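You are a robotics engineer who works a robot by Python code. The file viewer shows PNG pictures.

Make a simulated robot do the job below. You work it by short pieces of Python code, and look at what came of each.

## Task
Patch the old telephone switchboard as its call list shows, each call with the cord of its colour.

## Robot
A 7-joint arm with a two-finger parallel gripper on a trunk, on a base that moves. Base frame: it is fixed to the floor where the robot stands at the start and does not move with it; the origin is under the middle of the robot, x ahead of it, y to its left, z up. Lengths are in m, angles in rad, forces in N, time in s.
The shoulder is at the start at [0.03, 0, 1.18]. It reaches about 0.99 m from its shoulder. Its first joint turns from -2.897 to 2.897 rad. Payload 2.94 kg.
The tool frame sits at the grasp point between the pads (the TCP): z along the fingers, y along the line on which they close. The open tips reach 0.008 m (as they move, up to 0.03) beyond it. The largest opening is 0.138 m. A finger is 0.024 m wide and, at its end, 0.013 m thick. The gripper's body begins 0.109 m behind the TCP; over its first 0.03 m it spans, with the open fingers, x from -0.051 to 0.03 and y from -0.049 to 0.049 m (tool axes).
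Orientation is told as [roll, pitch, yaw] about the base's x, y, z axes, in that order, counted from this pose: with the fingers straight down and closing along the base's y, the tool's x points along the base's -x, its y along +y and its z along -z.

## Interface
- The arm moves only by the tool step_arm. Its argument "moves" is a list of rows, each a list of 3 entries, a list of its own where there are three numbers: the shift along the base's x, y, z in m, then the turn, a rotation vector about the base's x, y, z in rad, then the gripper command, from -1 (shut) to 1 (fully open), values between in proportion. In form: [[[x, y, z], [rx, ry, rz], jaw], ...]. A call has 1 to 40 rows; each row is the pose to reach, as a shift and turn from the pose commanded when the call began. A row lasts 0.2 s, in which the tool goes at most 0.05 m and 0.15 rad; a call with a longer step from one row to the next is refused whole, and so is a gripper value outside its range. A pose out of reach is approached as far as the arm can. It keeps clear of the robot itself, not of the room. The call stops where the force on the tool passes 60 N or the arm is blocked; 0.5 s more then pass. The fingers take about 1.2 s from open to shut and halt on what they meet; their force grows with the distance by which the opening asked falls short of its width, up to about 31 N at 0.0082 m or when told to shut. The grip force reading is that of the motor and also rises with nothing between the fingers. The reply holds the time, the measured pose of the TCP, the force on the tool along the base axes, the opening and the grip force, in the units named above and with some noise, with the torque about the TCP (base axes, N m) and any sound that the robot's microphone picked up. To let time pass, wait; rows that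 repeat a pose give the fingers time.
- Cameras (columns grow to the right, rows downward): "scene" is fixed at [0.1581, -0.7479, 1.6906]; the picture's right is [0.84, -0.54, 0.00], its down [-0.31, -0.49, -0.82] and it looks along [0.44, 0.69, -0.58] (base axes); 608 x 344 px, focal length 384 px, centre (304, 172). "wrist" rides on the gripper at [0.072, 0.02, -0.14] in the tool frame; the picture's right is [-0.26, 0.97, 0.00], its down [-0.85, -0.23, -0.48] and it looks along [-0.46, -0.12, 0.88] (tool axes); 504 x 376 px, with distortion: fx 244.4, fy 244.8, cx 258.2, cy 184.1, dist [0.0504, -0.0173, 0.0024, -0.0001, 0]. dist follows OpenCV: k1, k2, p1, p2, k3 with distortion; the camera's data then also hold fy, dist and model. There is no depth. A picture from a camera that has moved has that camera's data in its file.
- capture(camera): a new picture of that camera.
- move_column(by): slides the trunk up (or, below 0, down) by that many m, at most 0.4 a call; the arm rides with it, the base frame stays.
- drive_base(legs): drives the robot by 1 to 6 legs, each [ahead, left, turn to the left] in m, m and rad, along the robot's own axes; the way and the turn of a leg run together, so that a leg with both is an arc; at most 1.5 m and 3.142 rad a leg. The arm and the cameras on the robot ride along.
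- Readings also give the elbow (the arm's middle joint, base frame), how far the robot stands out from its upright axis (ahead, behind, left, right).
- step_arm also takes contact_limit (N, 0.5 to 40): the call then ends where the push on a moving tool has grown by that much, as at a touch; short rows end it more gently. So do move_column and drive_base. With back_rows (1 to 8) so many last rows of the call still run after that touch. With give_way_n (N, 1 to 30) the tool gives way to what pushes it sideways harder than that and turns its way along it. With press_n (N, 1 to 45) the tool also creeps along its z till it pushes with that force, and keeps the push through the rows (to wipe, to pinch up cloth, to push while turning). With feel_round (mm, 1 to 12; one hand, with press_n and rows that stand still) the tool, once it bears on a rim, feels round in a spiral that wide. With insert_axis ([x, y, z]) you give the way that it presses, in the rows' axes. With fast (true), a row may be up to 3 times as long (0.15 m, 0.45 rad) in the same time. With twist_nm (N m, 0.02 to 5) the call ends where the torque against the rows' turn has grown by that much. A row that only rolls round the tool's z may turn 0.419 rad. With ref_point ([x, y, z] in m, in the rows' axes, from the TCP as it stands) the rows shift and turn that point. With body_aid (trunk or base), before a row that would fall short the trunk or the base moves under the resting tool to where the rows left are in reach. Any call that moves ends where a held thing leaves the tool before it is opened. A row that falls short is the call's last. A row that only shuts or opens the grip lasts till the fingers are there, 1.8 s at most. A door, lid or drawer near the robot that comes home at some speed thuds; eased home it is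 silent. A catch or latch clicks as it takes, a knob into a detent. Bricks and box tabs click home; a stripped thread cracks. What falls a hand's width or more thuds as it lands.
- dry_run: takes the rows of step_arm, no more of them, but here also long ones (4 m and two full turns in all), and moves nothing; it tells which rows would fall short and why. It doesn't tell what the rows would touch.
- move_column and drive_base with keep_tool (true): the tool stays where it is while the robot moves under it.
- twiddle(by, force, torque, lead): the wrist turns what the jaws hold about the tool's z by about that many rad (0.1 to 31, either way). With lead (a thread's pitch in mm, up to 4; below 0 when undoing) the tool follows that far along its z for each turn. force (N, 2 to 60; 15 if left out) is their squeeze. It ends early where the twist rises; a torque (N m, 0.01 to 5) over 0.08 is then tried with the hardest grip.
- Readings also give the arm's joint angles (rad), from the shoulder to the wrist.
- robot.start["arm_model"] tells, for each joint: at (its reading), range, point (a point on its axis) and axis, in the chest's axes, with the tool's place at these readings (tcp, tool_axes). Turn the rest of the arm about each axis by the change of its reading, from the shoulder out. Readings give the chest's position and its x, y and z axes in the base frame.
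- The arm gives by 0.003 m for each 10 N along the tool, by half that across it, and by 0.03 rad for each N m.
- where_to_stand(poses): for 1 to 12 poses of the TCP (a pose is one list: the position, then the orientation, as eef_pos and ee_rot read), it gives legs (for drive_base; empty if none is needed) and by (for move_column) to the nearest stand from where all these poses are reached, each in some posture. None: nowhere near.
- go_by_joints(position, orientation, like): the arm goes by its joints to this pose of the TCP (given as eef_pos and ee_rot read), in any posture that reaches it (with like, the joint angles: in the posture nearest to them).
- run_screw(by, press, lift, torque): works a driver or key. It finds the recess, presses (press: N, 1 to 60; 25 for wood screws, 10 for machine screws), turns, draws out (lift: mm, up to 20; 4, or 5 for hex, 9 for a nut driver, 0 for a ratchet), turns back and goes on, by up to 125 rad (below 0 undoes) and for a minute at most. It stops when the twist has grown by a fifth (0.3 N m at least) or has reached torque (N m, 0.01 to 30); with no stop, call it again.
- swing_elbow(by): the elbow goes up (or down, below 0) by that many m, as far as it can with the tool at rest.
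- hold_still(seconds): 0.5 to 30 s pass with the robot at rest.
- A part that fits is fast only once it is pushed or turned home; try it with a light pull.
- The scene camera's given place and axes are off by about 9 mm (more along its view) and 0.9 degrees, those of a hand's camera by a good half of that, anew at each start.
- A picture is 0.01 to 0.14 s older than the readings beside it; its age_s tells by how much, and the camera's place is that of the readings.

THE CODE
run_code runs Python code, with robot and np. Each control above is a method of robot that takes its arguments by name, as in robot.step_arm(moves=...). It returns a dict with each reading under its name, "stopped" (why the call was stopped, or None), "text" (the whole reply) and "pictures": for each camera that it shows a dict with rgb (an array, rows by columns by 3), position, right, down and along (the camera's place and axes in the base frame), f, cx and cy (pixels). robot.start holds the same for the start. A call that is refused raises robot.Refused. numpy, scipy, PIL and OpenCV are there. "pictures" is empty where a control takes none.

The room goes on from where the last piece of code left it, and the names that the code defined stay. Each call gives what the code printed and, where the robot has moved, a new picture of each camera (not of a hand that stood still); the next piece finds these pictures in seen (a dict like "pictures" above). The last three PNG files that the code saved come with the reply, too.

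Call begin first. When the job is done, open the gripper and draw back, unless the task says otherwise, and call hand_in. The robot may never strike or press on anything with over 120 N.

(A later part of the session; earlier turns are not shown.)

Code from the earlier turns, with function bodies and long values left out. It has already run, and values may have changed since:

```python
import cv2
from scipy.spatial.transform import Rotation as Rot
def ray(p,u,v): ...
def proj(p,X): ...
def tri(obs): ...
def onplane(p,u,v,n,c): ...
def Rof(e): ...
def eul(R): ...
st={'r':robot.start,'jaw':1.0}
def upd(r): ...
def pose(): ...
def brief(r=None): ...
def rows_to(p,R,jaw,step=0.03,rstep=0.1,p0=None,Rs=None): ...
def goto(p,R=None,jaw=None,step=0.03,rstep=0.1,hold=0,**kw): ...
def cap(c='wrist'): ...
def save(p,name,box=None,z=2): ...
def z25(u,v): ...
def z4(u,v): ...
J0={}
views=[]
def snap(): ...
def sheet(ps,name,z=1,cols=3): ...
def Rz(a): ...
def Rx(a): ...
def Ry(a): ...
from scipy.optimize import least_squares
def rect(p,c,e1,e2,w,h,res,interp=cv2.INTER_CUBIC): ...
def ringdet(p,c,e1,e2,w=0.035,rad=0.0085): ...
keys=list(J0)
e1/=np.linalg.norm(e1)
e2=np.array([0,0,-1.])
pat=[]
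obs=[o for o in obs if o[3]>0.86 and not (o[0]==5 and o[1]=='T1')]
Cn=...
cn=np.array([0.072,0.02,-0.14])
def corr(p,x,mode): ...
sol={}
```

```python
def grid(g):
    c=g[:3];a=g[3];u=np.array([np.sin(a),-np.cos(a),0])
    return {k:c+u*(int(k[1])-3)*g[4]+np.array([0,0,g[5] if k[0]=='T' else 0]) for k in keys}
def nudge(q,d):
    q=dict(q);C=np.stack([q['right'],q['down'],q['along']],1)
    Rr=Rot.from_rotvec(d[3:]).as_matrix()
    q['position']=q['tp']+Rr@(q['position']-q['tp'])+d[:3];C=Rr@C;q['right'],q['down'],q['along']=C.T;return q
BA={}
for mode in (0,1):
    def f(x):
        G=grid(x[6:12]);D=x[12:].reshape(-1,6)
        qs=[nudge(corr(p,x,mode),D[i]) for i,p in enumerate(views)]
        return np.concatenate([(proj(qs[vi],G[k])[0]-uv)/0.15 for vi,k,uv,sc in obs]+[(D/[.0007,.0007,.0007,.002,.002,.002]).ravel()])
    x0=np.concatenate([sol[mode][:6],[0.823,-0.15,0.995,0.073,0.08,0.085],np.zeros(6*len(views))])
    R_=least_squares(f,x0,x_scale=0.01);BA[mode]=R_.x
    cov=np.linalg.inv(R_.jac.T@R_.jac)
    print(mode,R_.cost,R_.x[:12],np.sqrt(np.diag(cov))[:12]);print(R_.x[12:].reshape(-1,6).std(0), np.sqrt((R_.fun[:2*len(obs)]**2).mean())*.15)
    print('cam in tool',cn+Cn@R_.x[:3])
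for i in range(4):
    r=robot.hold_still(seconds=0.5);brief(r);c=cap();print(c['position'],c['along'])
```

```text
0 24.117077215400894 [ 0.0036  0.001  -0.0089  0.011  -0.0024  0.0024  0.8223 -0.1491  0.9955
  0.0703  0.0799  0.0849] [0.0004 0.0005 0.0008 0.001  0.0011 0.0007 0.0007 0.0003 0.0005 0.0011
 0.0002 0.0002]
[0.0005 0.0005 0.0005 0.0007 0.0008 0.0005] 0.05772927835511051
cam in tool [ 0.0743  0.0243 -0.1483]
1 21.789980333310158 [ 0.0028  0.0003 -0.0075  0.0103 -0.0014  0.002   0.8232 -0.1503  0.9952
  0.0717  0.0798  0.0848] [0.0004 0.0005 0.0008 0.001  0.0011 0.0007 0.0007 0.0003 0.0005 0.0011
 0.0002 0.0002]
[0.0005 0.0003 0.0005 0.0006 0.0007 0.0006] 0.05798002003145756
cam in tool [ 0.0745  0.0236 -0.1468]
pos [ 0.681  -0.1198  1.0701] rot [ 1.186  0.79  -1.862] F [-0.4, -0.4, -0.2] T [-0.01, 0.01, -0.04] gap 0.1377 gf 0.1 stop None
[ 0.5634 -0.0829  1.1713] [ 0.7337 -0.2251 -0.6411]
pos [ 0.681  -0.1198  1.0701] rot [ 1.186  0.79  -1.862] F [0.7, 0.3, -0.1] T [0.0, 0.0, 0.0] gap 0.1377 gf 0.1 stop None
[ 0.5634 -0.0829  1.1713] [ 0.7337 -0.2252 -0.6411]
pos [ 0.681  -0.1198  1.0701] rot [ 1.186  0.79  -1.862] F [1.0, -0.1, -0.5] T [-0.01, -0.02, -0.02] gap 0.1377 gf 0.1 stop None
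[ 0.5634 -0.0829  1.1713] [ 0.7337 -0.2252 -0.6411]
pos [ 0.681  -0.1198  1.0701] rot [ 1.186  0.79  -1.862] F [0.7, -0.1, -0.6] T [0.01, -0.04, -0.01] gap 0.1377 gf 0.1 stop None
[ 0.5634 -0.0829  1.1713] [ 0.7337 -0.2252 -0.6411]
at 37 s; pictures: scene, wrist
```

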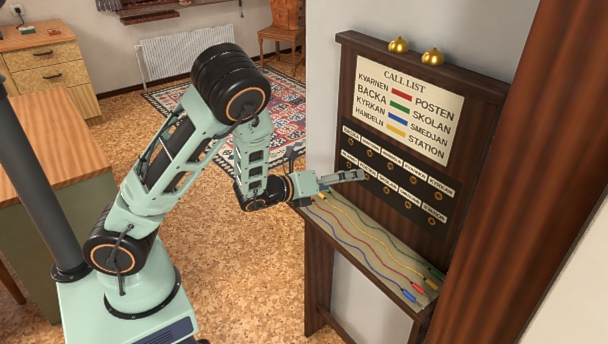

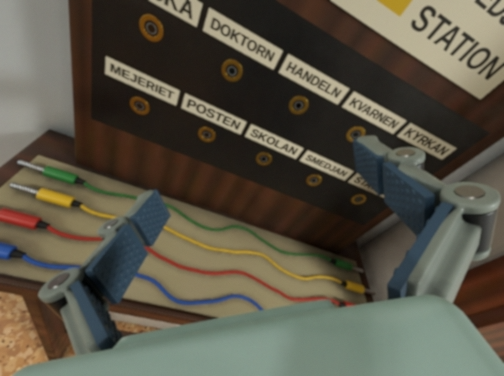

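```python
CAL=BA[1][:6].copy(); G=grid(BA[1][6:12]); A_=BA[1][9]
O=G['B3'].copy();O[2]=0
N=np.array([np.cos(A_),np.sin(A_),0]);L=np.array([-np.sin(A_),np.cos(A_),0]);Z=np.array([0,0,1.])
Bm=np.stack([N,L,Z],1)
def w(b): return O+Bm@np.array(b,float)
def bd(X): return (np.array(X)-O)@Bm
def look():
    return corr(snap(),CAL,1)
V=[nudge(corr(p,CAL,1),BA[1][12+6*i:18+6*i]) for i,p in enumerate(views)]
def topview(p,n,l,z,wl=0.08,wn=0.11,res=0.0004,gridstep=0.02):
    im,a,b=rect(p,w([n,l,z]),-L,-N,wl,wn,res)
    im=im.copy()
    for t in np.arange(np.ceil((l-wl)/gridstep),(l+wl)/gridstep):
        x=int(round((l-t*gridstep+wl)/res));cv2.line(im,(x,0),(x,8),(255,255,255),1);cv2.putText(im,'%d'%round(t*gridstep*1000),(x-12,20),0,0.35,(255,255,255))
    for t in np.arange(np.ceil((n-wn)/gridstep),(n+wn)/gridstep):
        y=int(round((n-t*gridstep+wn)/res));cv2.line(im,(0,y),(8,y),(255,255,255),1);cv2.putText(im,'%d'%round(t*gridstep*1000),(10,y+4),0,0.35,(255,255,255))
    return im
sheet([topview(V[i],-0.1,0.22,0.878) for i in (2,1,12)]+[topview(V[i],-0.1,-0.22,0.878) for i in (5,4,0)],'a.png')
```

```text
at 37 s; pictures: a.png
```

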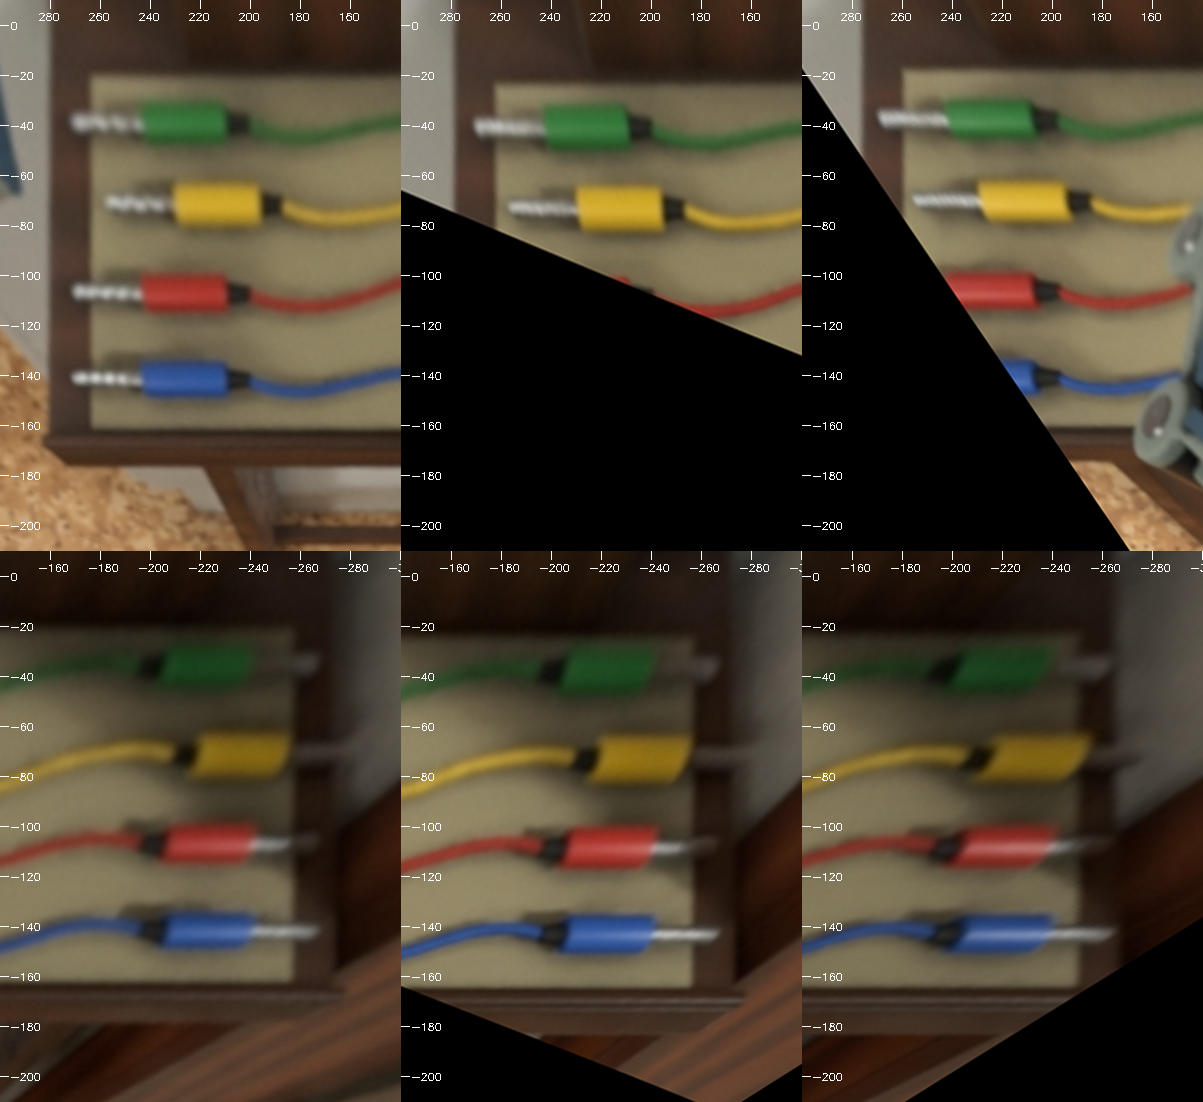

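```python
AM=robot.start['arm_model']
q0=np.array(AM['at']);QR=np.array(AM['range']);PT=np.array(AM['point']);AX=np.array(AM['axis']);AX/=np.linalg.norm(AX,axis=1)[:,None]
T0=np.array(AM['tcp']);TR0=np.array(AM['tool_axes']).T
def fk(q,chest=None,full=False):
    if chest is None: chest=np.array(st['r']['chest position'])
    R=np.eye(3);t=np.zeros(3);pts=[]
    for i in range(7):
        pts.append(R@PT[i]+t+chest)
        Ri=Rot.from_rotvec(AX[i]*(q[i]-q0[i])).as_matrix()
        t=t+R@(PT[i]-Ri@PT[i]);R=R@Ri
    if full: return R@T0+t+chest,R@TR0,np.array(pts)
    return R@T0+t+chest,R@TR0
def ik(p,R,qi,chest=None,wreg=0.002):
    def f(q):
        a,b=fk(q,chest);return np.concatenate([a-p,0.3*Rot.from_matrix(b@R.T).as_rotvec(),wreg*(q-qi)])
    r=least_squares(f,np.clip(qi,QR[:,0]+.051,QR[:,1]-.051),bounds=(QR[:,0]+.05,QR[:,1]-.05))
    return r.x,np.linalg.norm(r.fun[:6])
print(fk(np.array(st['r']['joint angles']))[0],pose()[0])
def toolR(d,th,lean=0,above=True):
    d=np.array(d,float);z=np.sin(th)*d-np.cos(th)*Z;x=np.cos(th)*d+np.sin(th)*Z
    if not above:x=-x
    R=np.stack([x,np.cross(z,x),z],1)
    return Rot.from_rotvec(d*lean).as_matrix()@R
TH=np.radians(45)
q=np.array(st['r']['joint angles'])
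def track(q,seq,chest=None):
    for name,p,R in seq:
        p0,Rs=fk(q,chest);rv=Rot.from_matrix(R@Rs.T).as_rotvec();worst=0
        for t in np.linspace(0,1,9)[1:]:
            q,e=ik(p0+(p-p0)*t,Rot.from_rotvec(rv*t).as_matrix()@Rs,q,chest);worst=max(worst,e)
        print(name,q.round(2),round(worst,4),'elbow',bd(fk(q,chest,True)[2][3]).round(2))
    return q
seq=[('ins',w([-0.1,0,1.05]),toolR(N,TH)),('L',w([-0.105,0.2,0.9]),toolR(L,TH)),('insB2',w([-0.04,0.08,1.01]),toolR(N,TH)),('insT1',w([-0.04,0.16,1.1]),toolR(N,TH)),('insT5',w([-0.04,-0.16,1.1]),toolR(N,TH)),('R',w([-0.105,-0.2,0.9]),toolR(-L,TH))]
track(q,seq)
```

```text
[ 0.6804 -0.1189  1.0704] [ 0.681  -0.1199  1.0701]
ins [ 0.67  0.43  0.7   2.18  0.68 -0.21  2.22] 0.0011 elbow [-0.53 -0.05  1.5 ]
L [ 0.55  1.25  0.9   1.45 -0.1   0.78  1.48] 0.0 elbow [-0.37 -0.13  1.27]
insB2 [ 0.32  0.62  0.57  2.    0.93 -0.35  2.07] 0.0 elbow [-0.45 -0.02  1.46]
insT1 [ 0.14  0.45  0.56  1.9   1.67 -0.38  1.51] 0.0 elbow [-0.49  0.03  1.49]
insT5 [ 1.15  0.76  1.09  1.78  2.07 -0.33  0.4 ] 0.0 elbow [-0.56 -0.18  1.43]
R [ 0.5   1.18  0.76  1.45  1.51 -1.39  2.36] 0.0001 elbow [-0.37 -0.12  1.29]
at 37 s; pictures: none, as the robot has not moved
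```

```python
def jawfor(gap): return gap/0.138*2-1
def rep(r=None):
    r=r or st['r'];p,R=pose()
    print('b',bd(p),'F',np.array(r.get('mean force',r['force']))@Bm,'T',np.array(r['torque'])@Bm,'gap',r['finger_gap'],'gf',r['grip_force'],'q',np.round(r['joint angles'],2),'stop',r['stopped'])
    for ln in r['text'].split('\n'):
        if any(k in ln for k in('reach','sound','heard','short','felt','click','thud','left the')): print('  !!',ln)
r=goto(w([-0.14,0.03,1.07]),toolR(N,TH),jaw=jawfor(0.024),hold=2);rep()
Va=look()
print(robot.dry_run(moves=rows_to(w([-0.13,0.19,0.97]),toolR(L,TH),st['jaw']))['text'])
r=goto(w([-0.13,0.19,0.97]),toolR(L,TH),hold=2);rep()
Vb=look()
sheet([Va,Vb],'a.png',cols=2,z=1.8)
```

```text
b [-0.1391  0.0294  1.0698] F [-0.2516 -0.1524  0.53  ] T [-0.0107 -0.0093 -0.01  ] gap 0.0242 gf 0.1 q [ 0.74  0.29  0.82  2.31  0.73 -0.22  2.27] stop None
every row is in reach
b [-0.1308  0.1902  0.9702] F [ 0.1332 -0.0998 -0.33  ] T [-0.0299  0.0021 -0.02  ] gap 0.0242 gf 0.0 q [ 0.66  1.12  1.01  1.6  -0.12  0.81  1.57] stop None
at 43 s; pictures: scene, wrist, a.png
```

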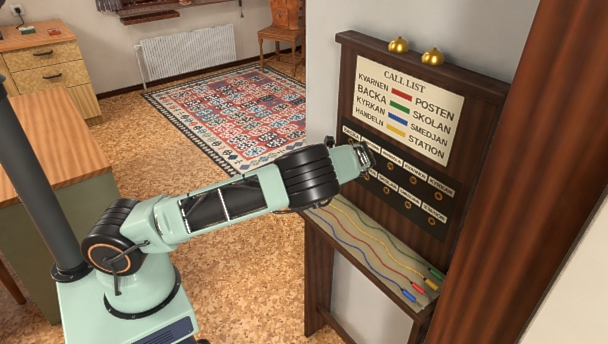

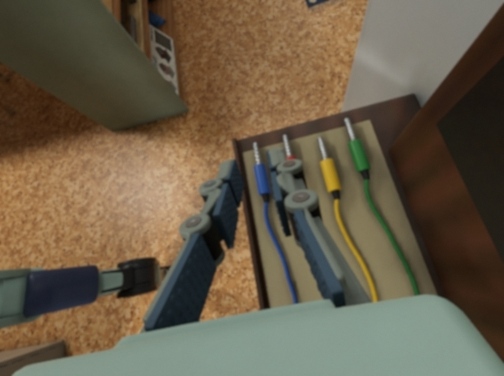

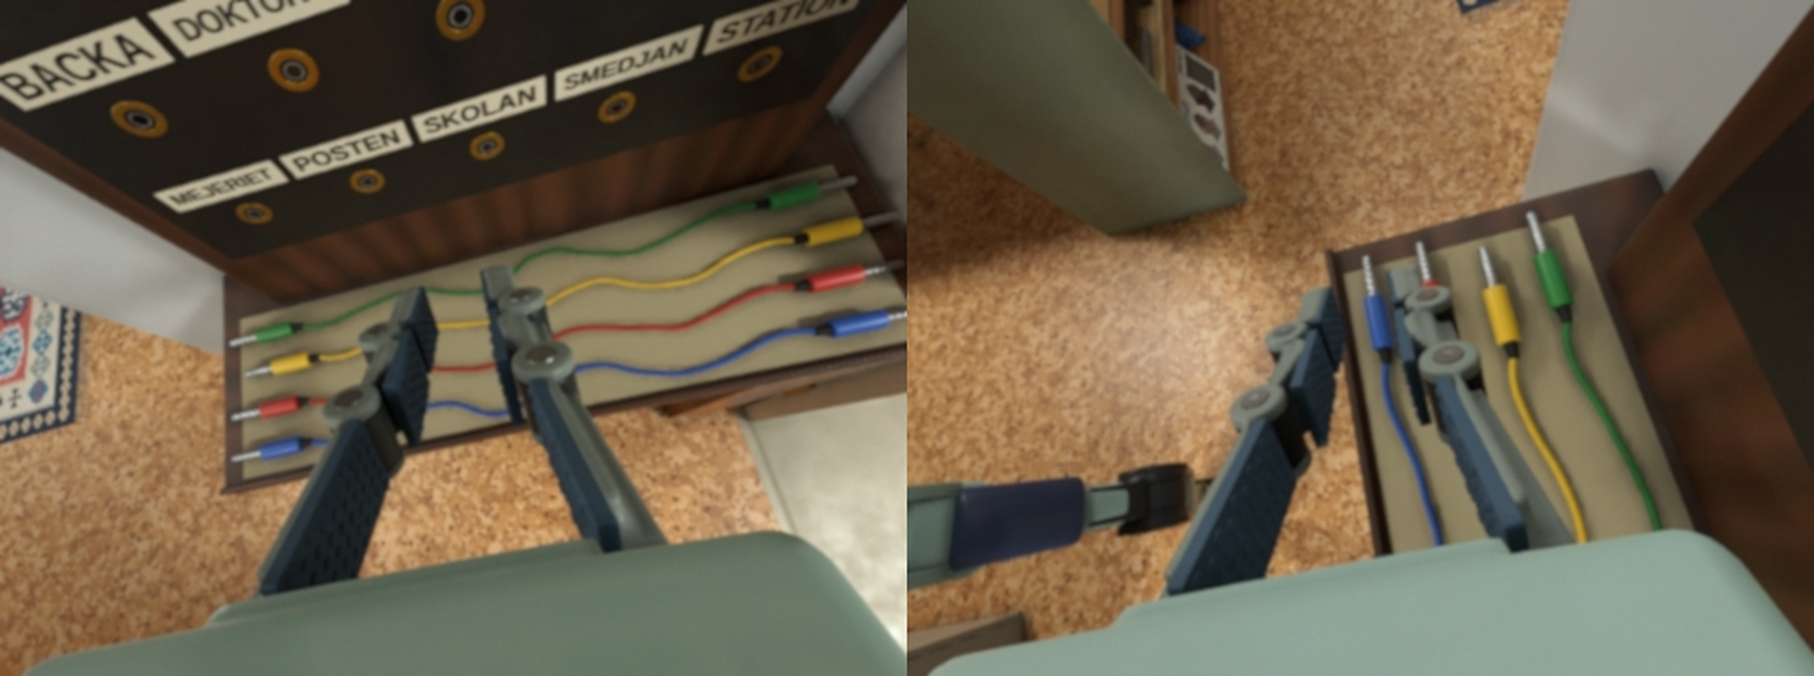

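```python
def intool(p):
    q=dict(p);R=p['tR']
    q['position']=R.T@(p['position']-p['tp'])
    for k in('right','down','along'):q[k]=R.T@p[k]
    return q
def gridview(p,c,e1,e2,w1,w2,res=0.0002,gs=0.01,lab=(0,0)):
    im,a,b=rect(p,np.array(c,float),np.array(e1,float),np.array(e2,float),w1,w2,res);im=im.copy();ov=im.copy()
    for t in np.arange(-np.floor(w1/gs+1e-6),np.floor(w1/gs+1e-6)+1):
        x=int(round((t*gs+w1)/res));cv2.line(ov,(x,0),(x,im.shape[0]),(0,255,255) if t==0 else (255,255,255),1);cv2.putText(im,'%d'%round(t*gs*1000+lab[0]),(x+2,12),0,0.4,(255,255,0))
    for t in np.arange(-np.floor(w2/gs+1e-6),np.floor(w2/gs+1e-6)+1):
        y=int(round((t*gs+w2)/res));cv2.line(ov,(0,y),(im.shape[1],y),(0,255,255) if t==0 else (255,255,255),1);cv2.putText(im,'%d'%round(t*gs*1000+lab[1]),(2,y-2),0,0.4,(255,255,0))
    return cv2.addWeighted(im,0.75,ov,0.25,0)
t=intool(Vb)
sheet([gridview(t,[0,-0.012,0],[1,0,0],[0,0,1],0.05,0.06),gridview(t,[0.012,0,0],[0,1,0],[0,0,1],0.05,0.06)],'a.png',cols=2,z=1.3)
sheet([topview(p,-0.09,0.22,z,wl=0.06,wn=0.09,res=0.0003) for z in (0.874,0.878) for p in (Vb,V[2],V[1],V[12])],'b.png',cols=4)
save(Vb,'c.png',(180,100,400,300),5)
```

```text
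at 43 s; pictures: a.png, b.png, c.png
```

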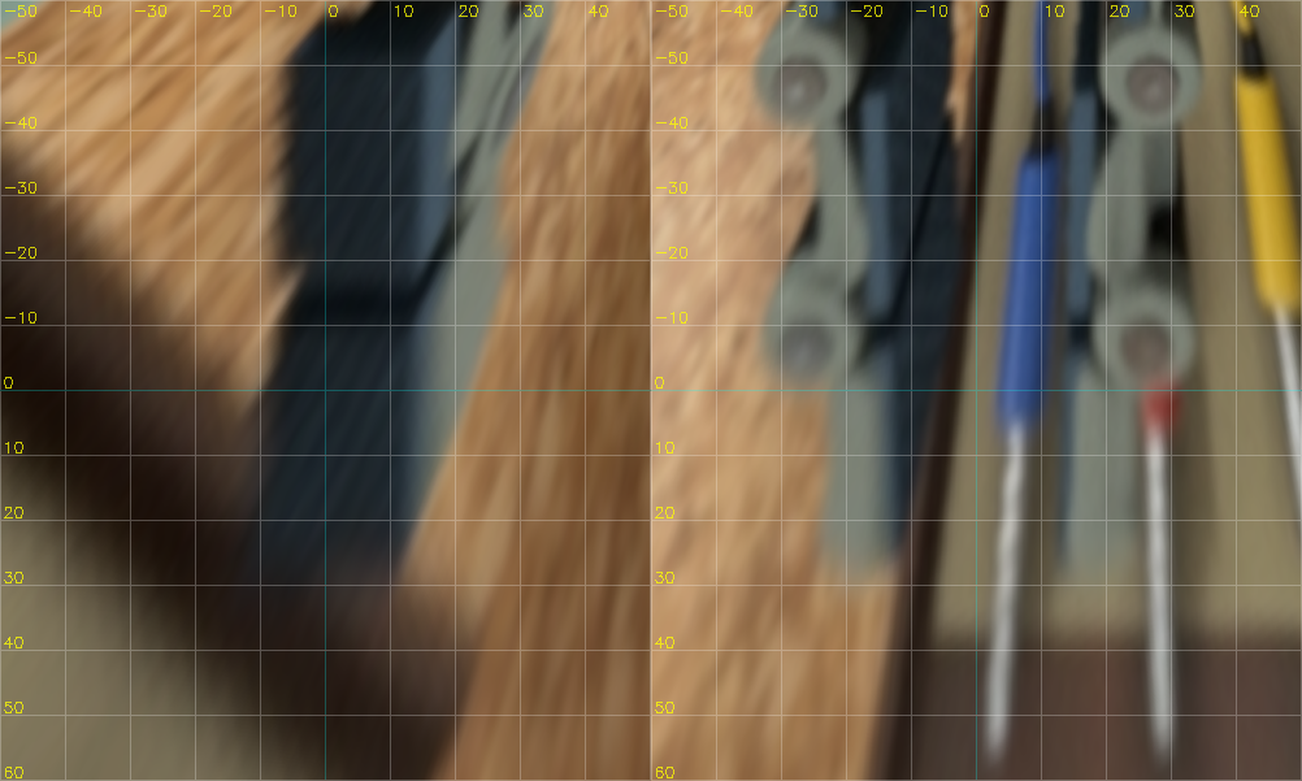

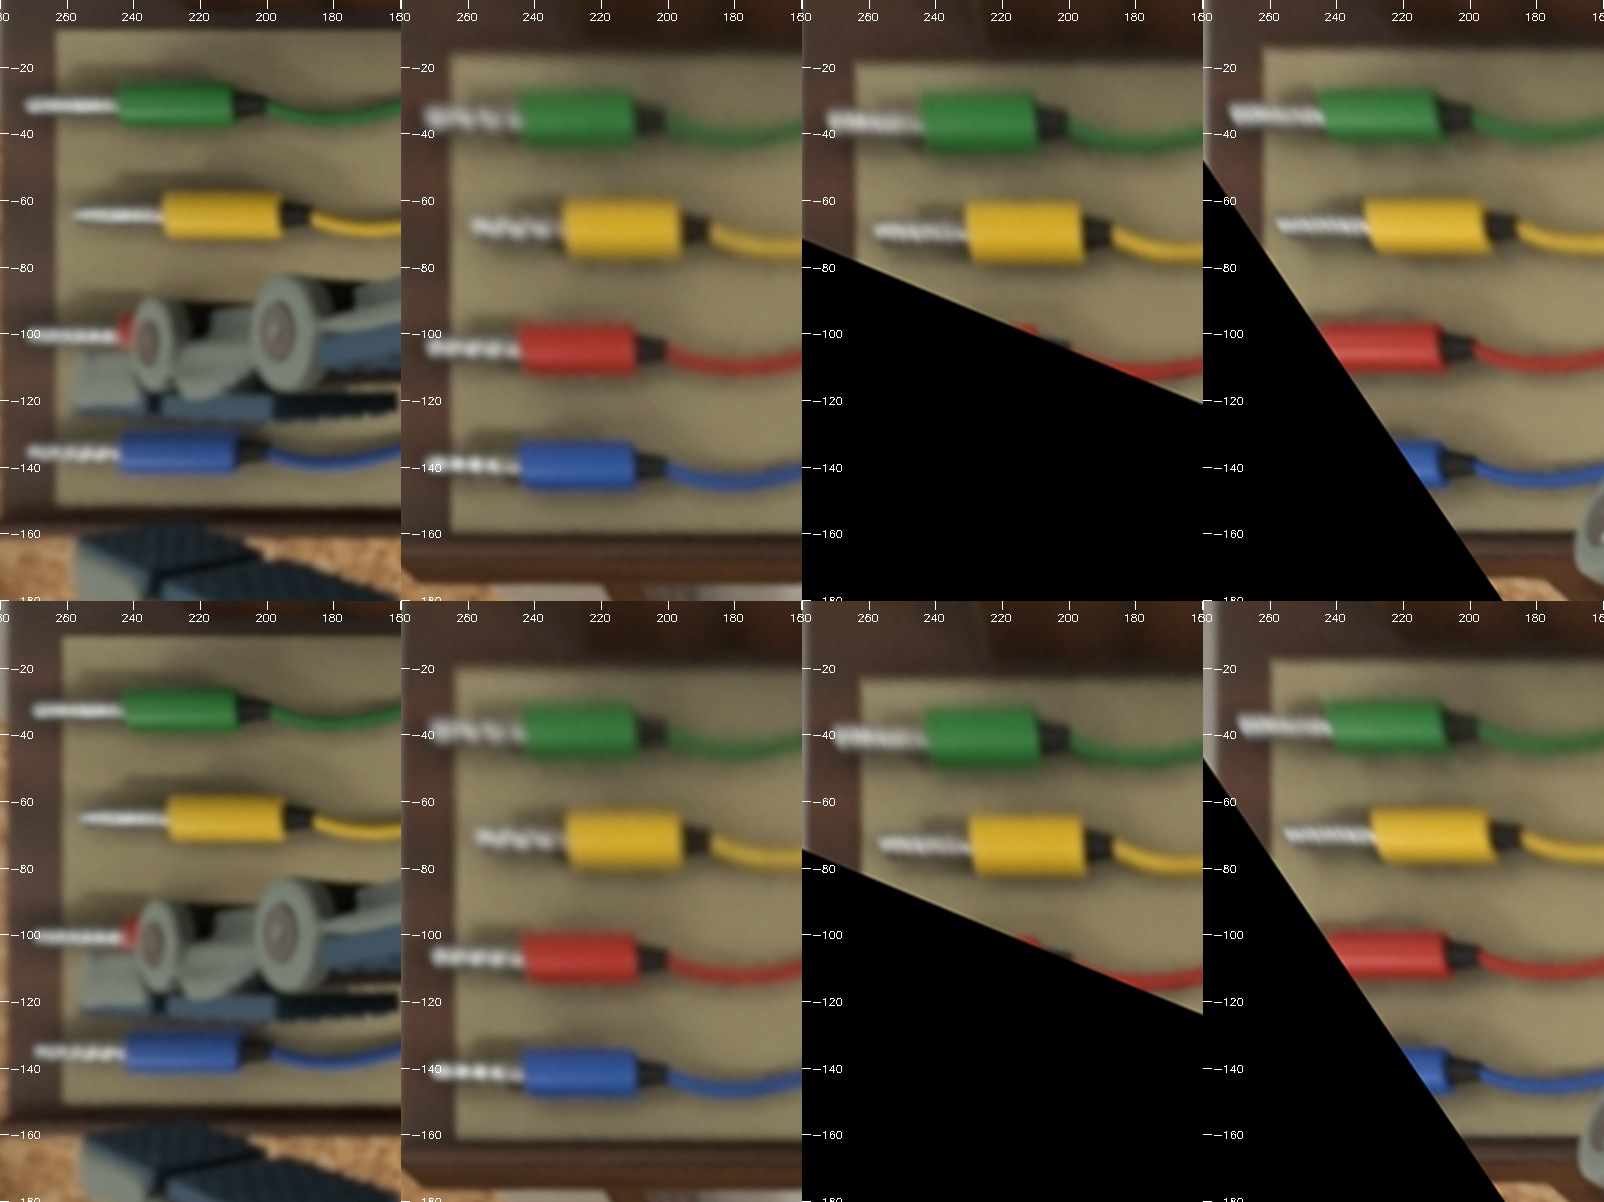

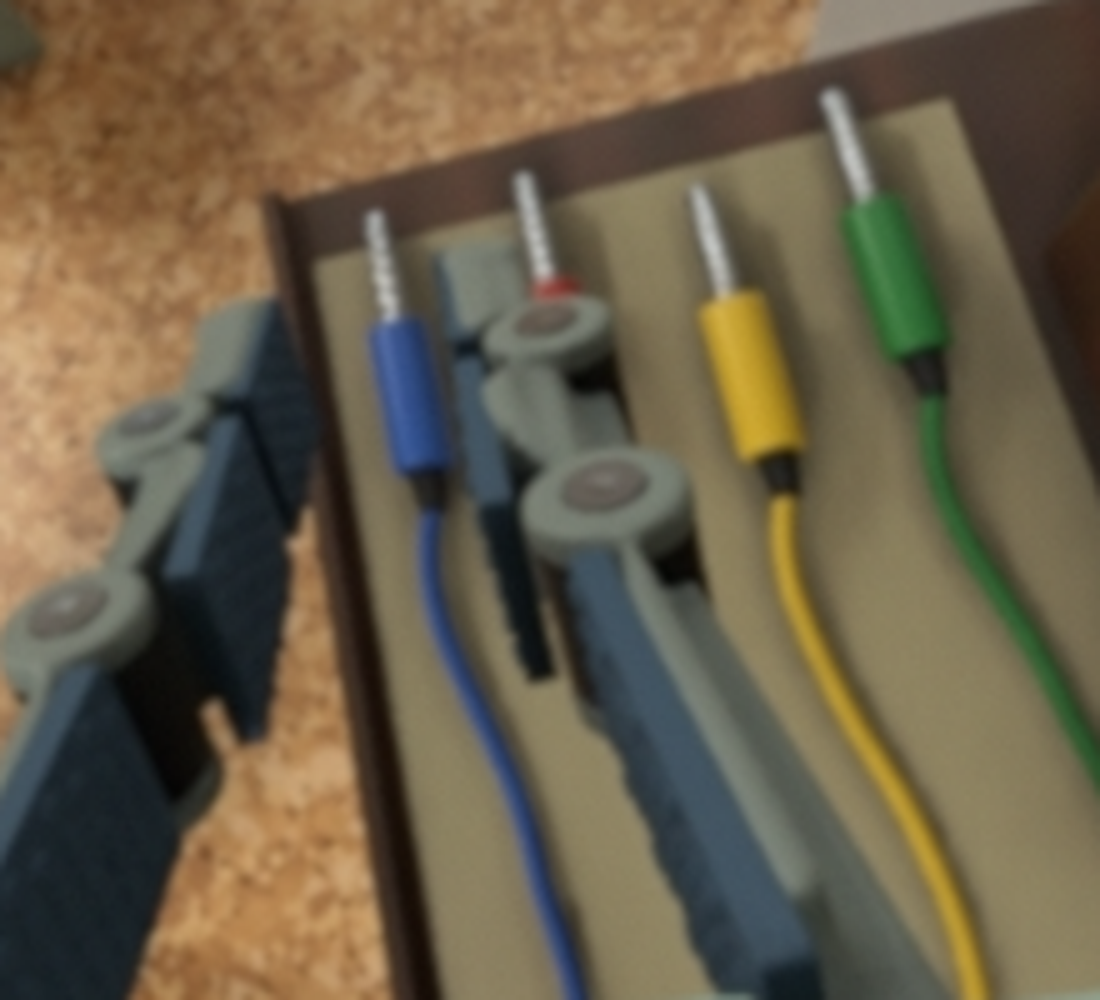

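```python
TH=np.radians(60); CT=np.array([-0.012,0,0.028]); ZP=0.867
def dirv(a): return np.cos(a)*N+np.sin(a)*L   # heading in board frame: 0 = into the panel, +90deg = left
def tipgo(b,R,**kw): return goto(w(b)-R@CT,R,**kw)
def tipb():
    p,R=pose();return bd(p+R@CT)
def cmask(im,col):
    h=cv2.cvtColor(im,cv2.COLOR_RGB2HSV).astype(int);H,S,Vv=h[...,0],h[...,1],h[...,2]
    return dict(r=((H<6)|(H>172))&(S>140)&(Vv>70),g=(H>45)&(H<80)&(S>90)&(Vv>35),b=(H>102)&(H<122)&(S>120)&(Vv>85),y=(H>17)&(H<30)&(S>170)&(Vv>80))[col]
def findplug(p,col,n,l,z=None,wl=0.035,wn=0.025):
    z=z or ZP;res=0.0002
    im,a,b=rect(p,w([n,l,z]),-L,-N,wl,wn,res)
    m=cmask(im,col).astype(np.uint8)
    m=cv2.morphologyEx(m,cv2.MORPH_CLOSE,np.ones((9,9),np.uint8))
    m=cv2.morphologyEx(m,cv2.MORPH_OPEN,cv2.getStructuringElement(cv2.MORPH_ELLIPSE,(37,37)))
    cs,_=cv2.findContours(m,cv2.RETR_EXTERNAL,cv2.CHAIN_APPROX_NONE)
    if not cs: return None,im
    c=max(cs,key=cv2.contourArea);(x,y),(s1,s2),ang=cv2.minAreaRect(c);M=cv2.moments(c)
    x,y=M['m10']/M['m00'],M['m01']/M['m00'];an=0.5*np.arctan2(2*M['mu11'],M['mu20']-M['mu02'])
    im=im.copy();cv2.drawContours(im,[c],-1,(255,255,255),1)
    out=dict(n=n-(b[0]+y*res),l=l-(a[0]+x*res),ang=np.degrees(an),size=(round(max(s1,s2)*res,4),round(min(s1,s2)*res,4)))
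    print(col,{k:np.round(v,4) for k,v in out.items()})
    return out,im
Rg=toolR(L,TH)
print(robot.dry_run(moves=rows_to(w([-0.099,0.226,0.862])-Rg@CT,Rg,st['jaw']))['text'])
tipgo([-0.099,0.226,0.91],Rg,hold=2);rep();print(tipb())
Vc=look()
ims=[findplug(p,c,n,0.226)[1] for p in (Vb,Vc) for c,n in (('b',-0.135),('r',-0.1),('y',-0.065),('g',-0.03))]
sheet(ims,'a.png',cols=4)
save(Vc,'b.png',(130,60,400,300),4)
```

```text
every row is in reach
b [-0.0998  0.2091  0.9339] F [ 0.322  0.017 -0.02 ] T [-0.0285  0.0221 -0.01  ] gap 0.0242 gf 0.1 q [ 0.67  1.43  1.09  1.4  -0.09  0.88  1.4 ] stop None
[-0.0998  0.2274  0.9096]
b {'n': np.float64(-0.1363), 'l': np.float64(0.2286), 'ang': np.float64(1.521), 'size': array([0.0341, 0.0113])}
y {'n': np.float64(-0.063), 'l': np.float64(0.2143), 'ang': np.float64(0.9426), 'size': array([0.0346, 0.0136])}
g {'n': np.float64(-0.0292), 'l': np.float64(0.2289), 'ang': np.float64(1.0451), 'size': array([0.0366, 0.0148])}
r {'n': np.float64(-0.1), 'l': np.float64(0.2277), 'ang': np.float64(5.2119), 'size': array([0.0325, 0.0126])}
g {'n': np.float64(-0.0282), 'l': np.float64(0.2281), 'ang': np.float64(8.8722), 'size': array([0.0336, 0.0138])}
at 45 s; pictures: scene, wrist, a.png, b.png
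```

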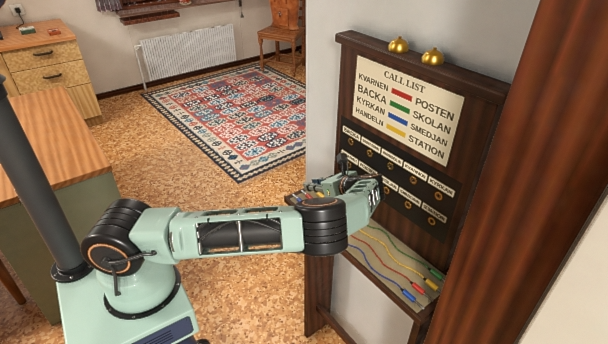

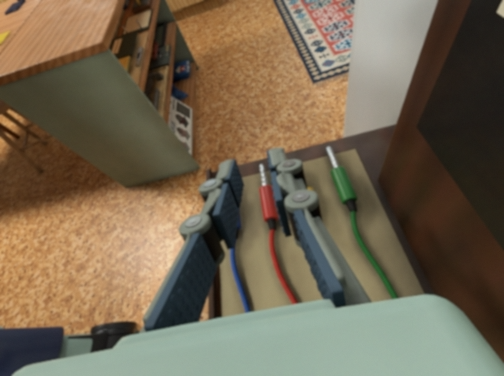

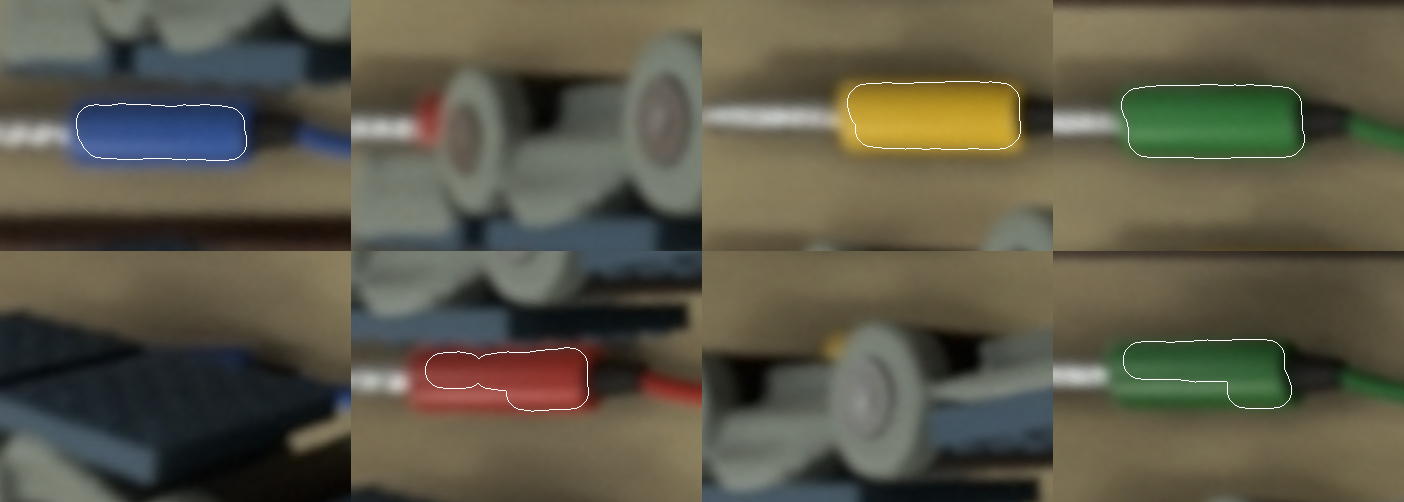

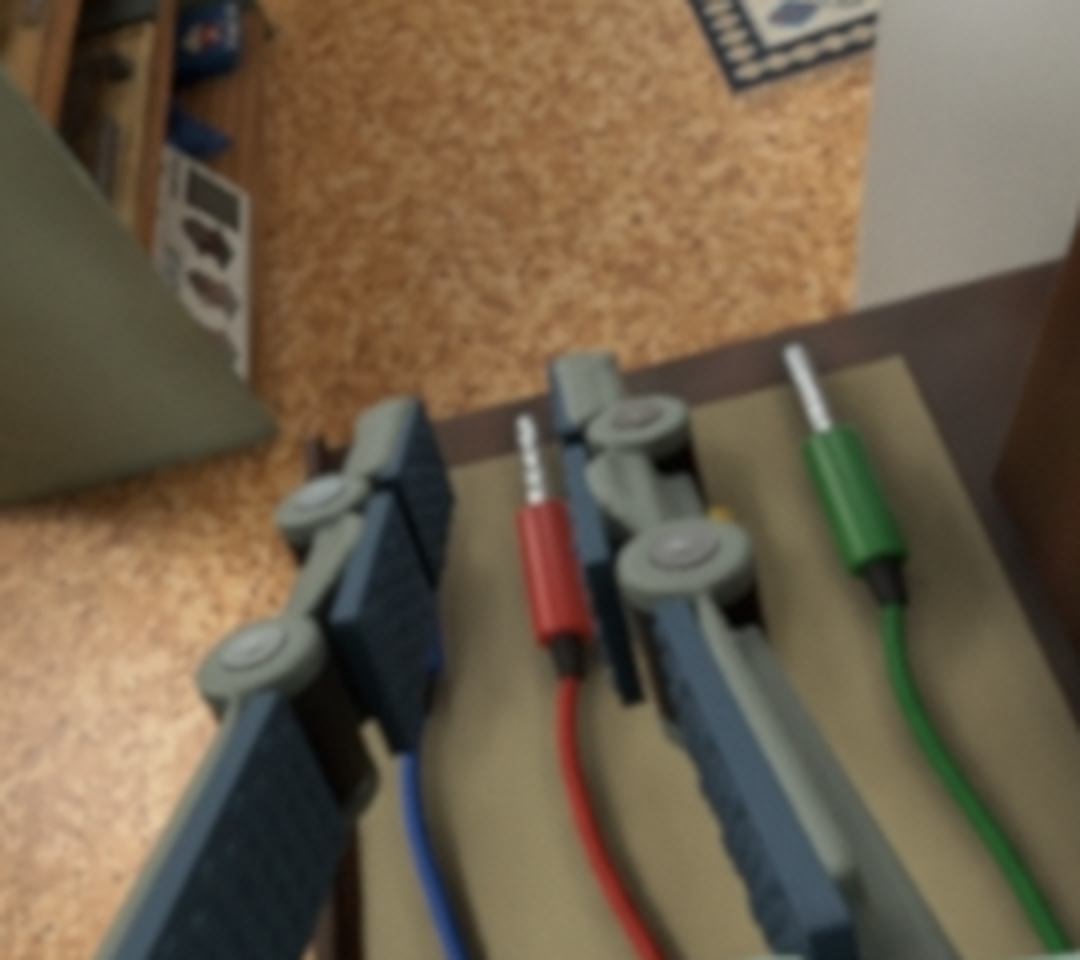

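```python
tipgo([-0.1003,0.2265,0.882],Rg,jaw=jawfor(0.021),hold=2);rep();print(tipb())
Vd=look()
tipgo([-0.1003,0.2265,0.856],Rg,step=0.002,contact_limit=3);rep();print(tipb());print(st['r']['text'])
Ve=look()
sheet([Vd['rgb'][100:280,170:350],Ve['rgb'][100:280,170:350]],'a.png',cols=2,z=4)
```

```text
b [-0.1     0.2088  0.9067] F [ 0.4004 -0.1491 -0.96  ] T [-0.0114 -0.0192 -0.03  ] gap 0.0211 gf 0.1 q [ 0.65  1.48  1.06  1.37 -0.1   0.88  1.36] stop None
[-0.0999  0.227   0.8823]
STOPPED stopped in row 14: the force on the tool changed by as much as was asked; the commanded pose now lies on the row's line, as far along as the tool got
b [-0.1003  0.2077  0.885 ] F [0.1212 0.2921 2.1   ] T [ 0.0392 -0.0128  0.    ] gap 0.0211 gf 0.1 q [ 0.64  1.52  1.04  1.34 -0.1   0.87  1.33] stop stopped in row 14: the force on the tool changed by as much as was asked; the commanded pose now lies on the row's line, as far along as the tool got
[-0.1003  0.226   0.8606]
time_s: 48.6
eef_pos: [0.7083, 0.0497, 0.885]
ee_rot: [-0.001, 1.048, -1.499]
force: [0.1, 0.3, 2.1]
torque: [0.04, -0.01, 0.0]
finger_gap: 0.0211
grip_force: 0.1
joint angles: [0.644, 1.515, 1.042, 1.342, -0.096, 0.869, 1.332]
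elbow: [0.4563, -0.3432, 1.1813]
joints allow a turn about the tool's z of: [2.269, -4.887]
trunk travel left (down, up): [-0.4, 0.054]
robot x, y, heading: [0.1195, -0.1501, 0.002]
stands out: [0.653, 0.283, 0.283, 0.283]
chest position: [0.1184, -0.1488, 1.1797]
chest axes: [[1.0, 0.0, 0.0001], [0.0, 1.0, 0.0], [-0.0001, 0.0, 1.0]]
stopped in row 14: the force on the tool changed by as much as was asked; the commanded pose now lies on the row's line, as far along as the tool got
at 49 s; pictures: scene, wrist, a.png
```

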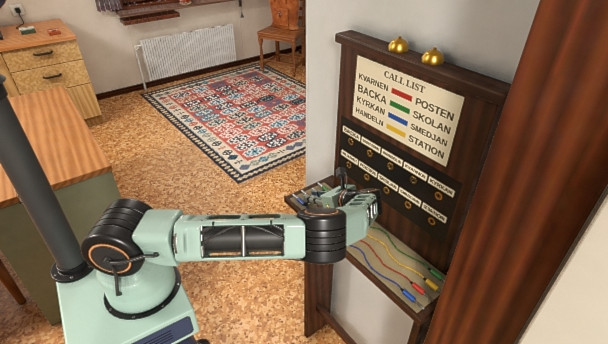

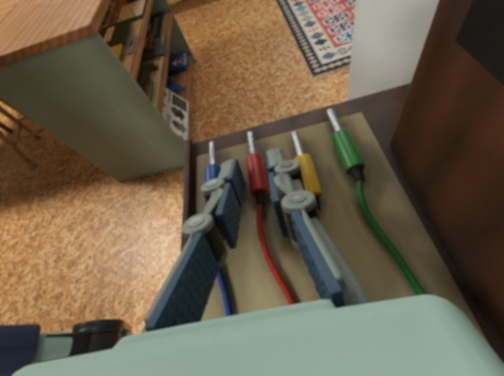

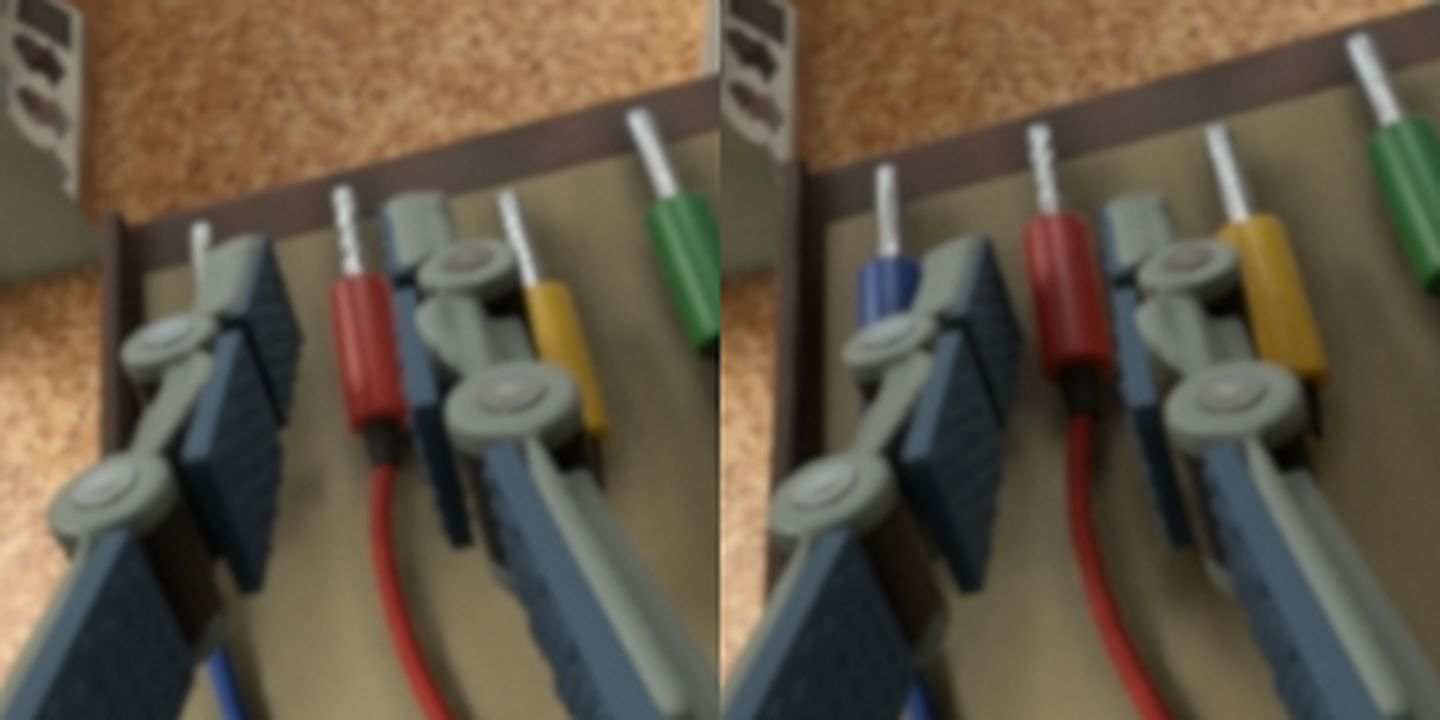

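```python
def rel(db,jaw=None,n=1,hold=0,**kw):
    if jaw is None: jaw=st['jaw']
    st['jaw']=jaw;d=Bm@np.array(db,float)
    rows=[[(d*i/n).tolist(),[0,0,0],float(jaw)] for i in range(1,n+1)];rows+=[rows[-1]]*hold
    r=upd(robot.step_arm(moves=rows,**kw));return r
rel([0,0,0.0012],hold=1);rep();print(tipb())
rel([0,0,0],jaw=-1,hold=2);rep();print(tipb())
Vf=look();Rgr=pose()[1];pgr=pose()[0]
rel([0,0,0.05],n=6,hold=2);rep()
Vg=look()
sheet([Vf['rgb'][100:280,170:350],Vg['rgb'][100:280,170:350]],'a.png',cols=2,z=4)
# plug axis in tool frame
dT=np.array([np.cos(TH),0,np.sin(TH)]);uT=np.array([np.sin(TH),0,-np.cos(TH)]);lT=np.cross(uT,dT)
print(dT,uT,lT)
c0=CT+uT*0.0052
sheet([gridview(intool(v),c0,-lT,-dT,0.02,0.06,res=0.00015) for v in (Vf,Vg)],'b.png',cols=2)
```

```text
b [-0.1011  0.2076  0.8854] F [ 0.7693 -0.4563  0.2   ] T [0.0121 0.0292 0.02  ] gap 0.0211 gf 0.1 q [ 0.65  1.51  1.04  1.35 -0.09  0.87  1.33] stop None
[-0.101   0.2258  0.861 ]
b [-0.1011  0.2076  0.8854] F [-0.1189  0.1589  0.11  ] T [0.0014 0.0199 0.01  ] gap 0.014 gf 30.9 q [ 0.65  1.51  1.04  1.35 -0.09  0.87  1.33] stop None
[-0.101   0.2258  0.861 ]
b [-0.1012  0.2077  0.9363] F [ 0.2001 -0.1447 -0.14  ] T [-0.0014 -0.0199  0.01  ] gap 0.014 gf 31.4 q [ 0.66  1.41  1.07  1.4  -0.05  0.88  1.38] stop None
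[0.5   0.    0.866] [ 0.866  0.    -0.5  ] [ 0. -1.  0.]
at 52 s; pictures: scene, wrist, a.png, b.png
```

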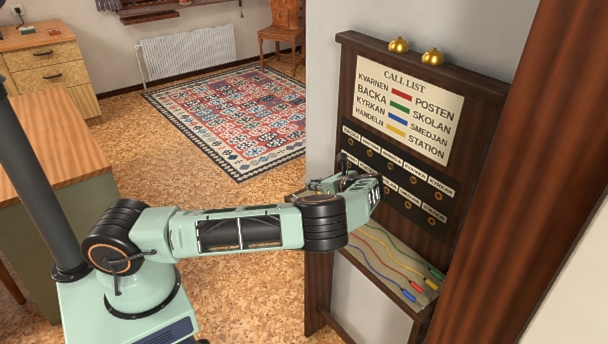

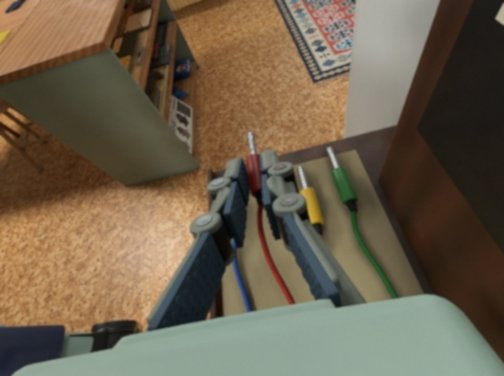

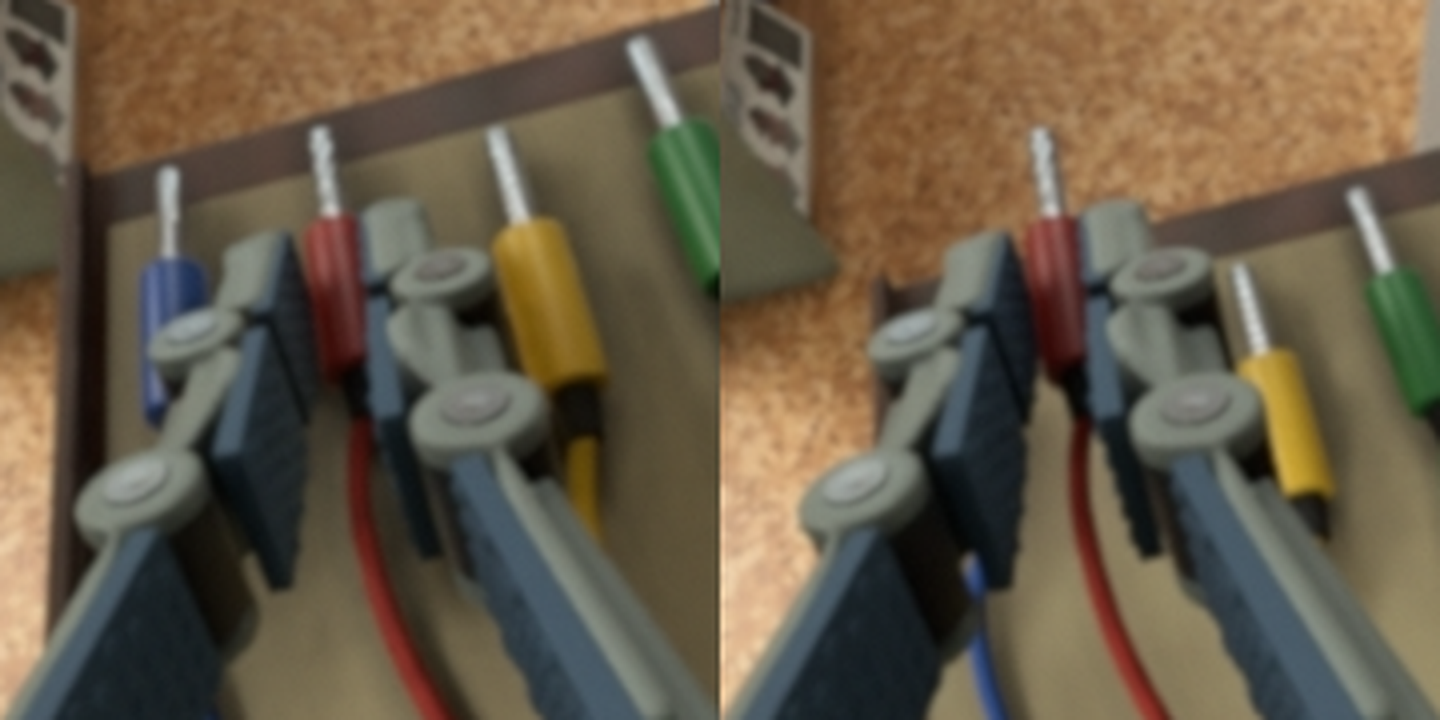

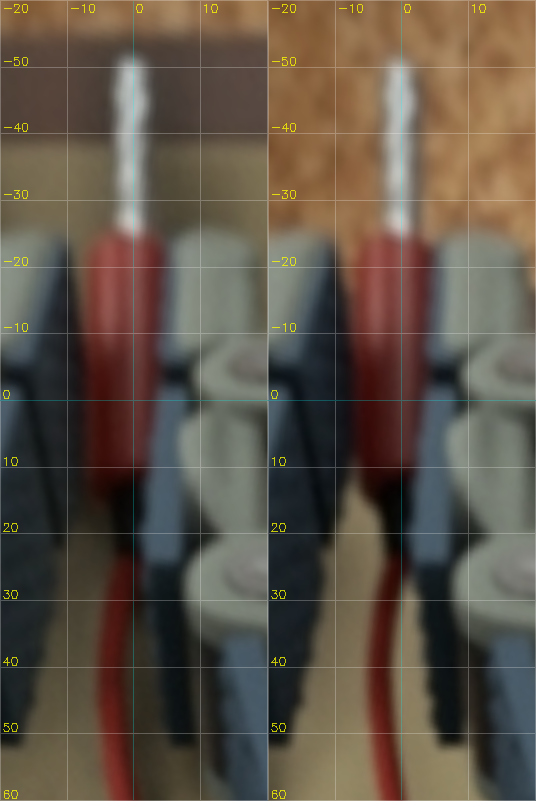

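```python
PIN=CT+uT*0.0065+dT*0.050+lT*0.0005
def pinb():
    p,R=pose();return bd(p+R@PIN)
def pingo(b,R,**kw): return goto(w(b)-R@PIN,R,**kw)
Gb={k:bd(v) for k,v in G.items()};print(Gb)
def multi_dry(wps):
    p0,Rs=pose();rows=[]
    for p,R in wps: rows.append([(p-p0).tolist(),Rot.from_matrix(R@Rs.T).as_rotvec().tolist(),st['jaw']])
    print(robot.dry_run(moves=rows)['text'])
Rm=toolR(dirv(np.radians(45)),TH);Ri=toolR(N,TH)
wp=[(w([-0.07,0.19,0.985])-Rm@PIN,Rm),(w([-0.03,0.08,0.995])-Ri@PIN,Ri),(w([0.028,0.08,0.995])-Ri@PIN,Ri)]
multi_dry(wp)
for p,R in wp[:2]:
    goto(p,R,step=0.02,rstep=0.08,hold=2);rep()
print(pinb())
Vh=look();save(Vh,'a.png',z=2.5)
```

```text
{'T1': array([-0.    ,  0.1596,  1.08  ]), 'T2': array([0.    , 0.0798, 1.08  ]), 'T3': array([0.  , 0.  , 1.08]), 'T4': array([-0.    , -0.0798,  1.08  ]), 'T5': array([ 0.    , -0.1596,  1.08  ]), 'B1': array([-0.    ,  0.1596,  0.9952]), 'B2': array([0.    , 0.0798, 0.9952]), 'B3': array([0.    , 0.    , 0.9952]), 'B4': array([-0.    , -0.0798,  0.9952]), 'B5': array([ 0.    , -0.1596,  0.9952])}
every row is in reach
b [-0.1172  0.1408  1.0017] F [-0.0441  0.0834 -0.32  ] T [0.0114 0.0192 0.04  ] gap 0.014 gf 31.0 q [ 1.06  1.16  1.19  2.15  0.18 -0.09  1.62] stop None
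b [-0.0979  0.0796  1.0141] F [-0.0585 -0.2565 -0.11  ] T [-0.0306 -0.0078 -0.04  ] gap 0.014 gf 30.6 q [ 0.89  1.14  1.25  2.34  0.47 -1.09  1.93] stop None
[-0.0295  0.0799  0.9967]
at 57 s; pictures: scene, wrist, a.png
```

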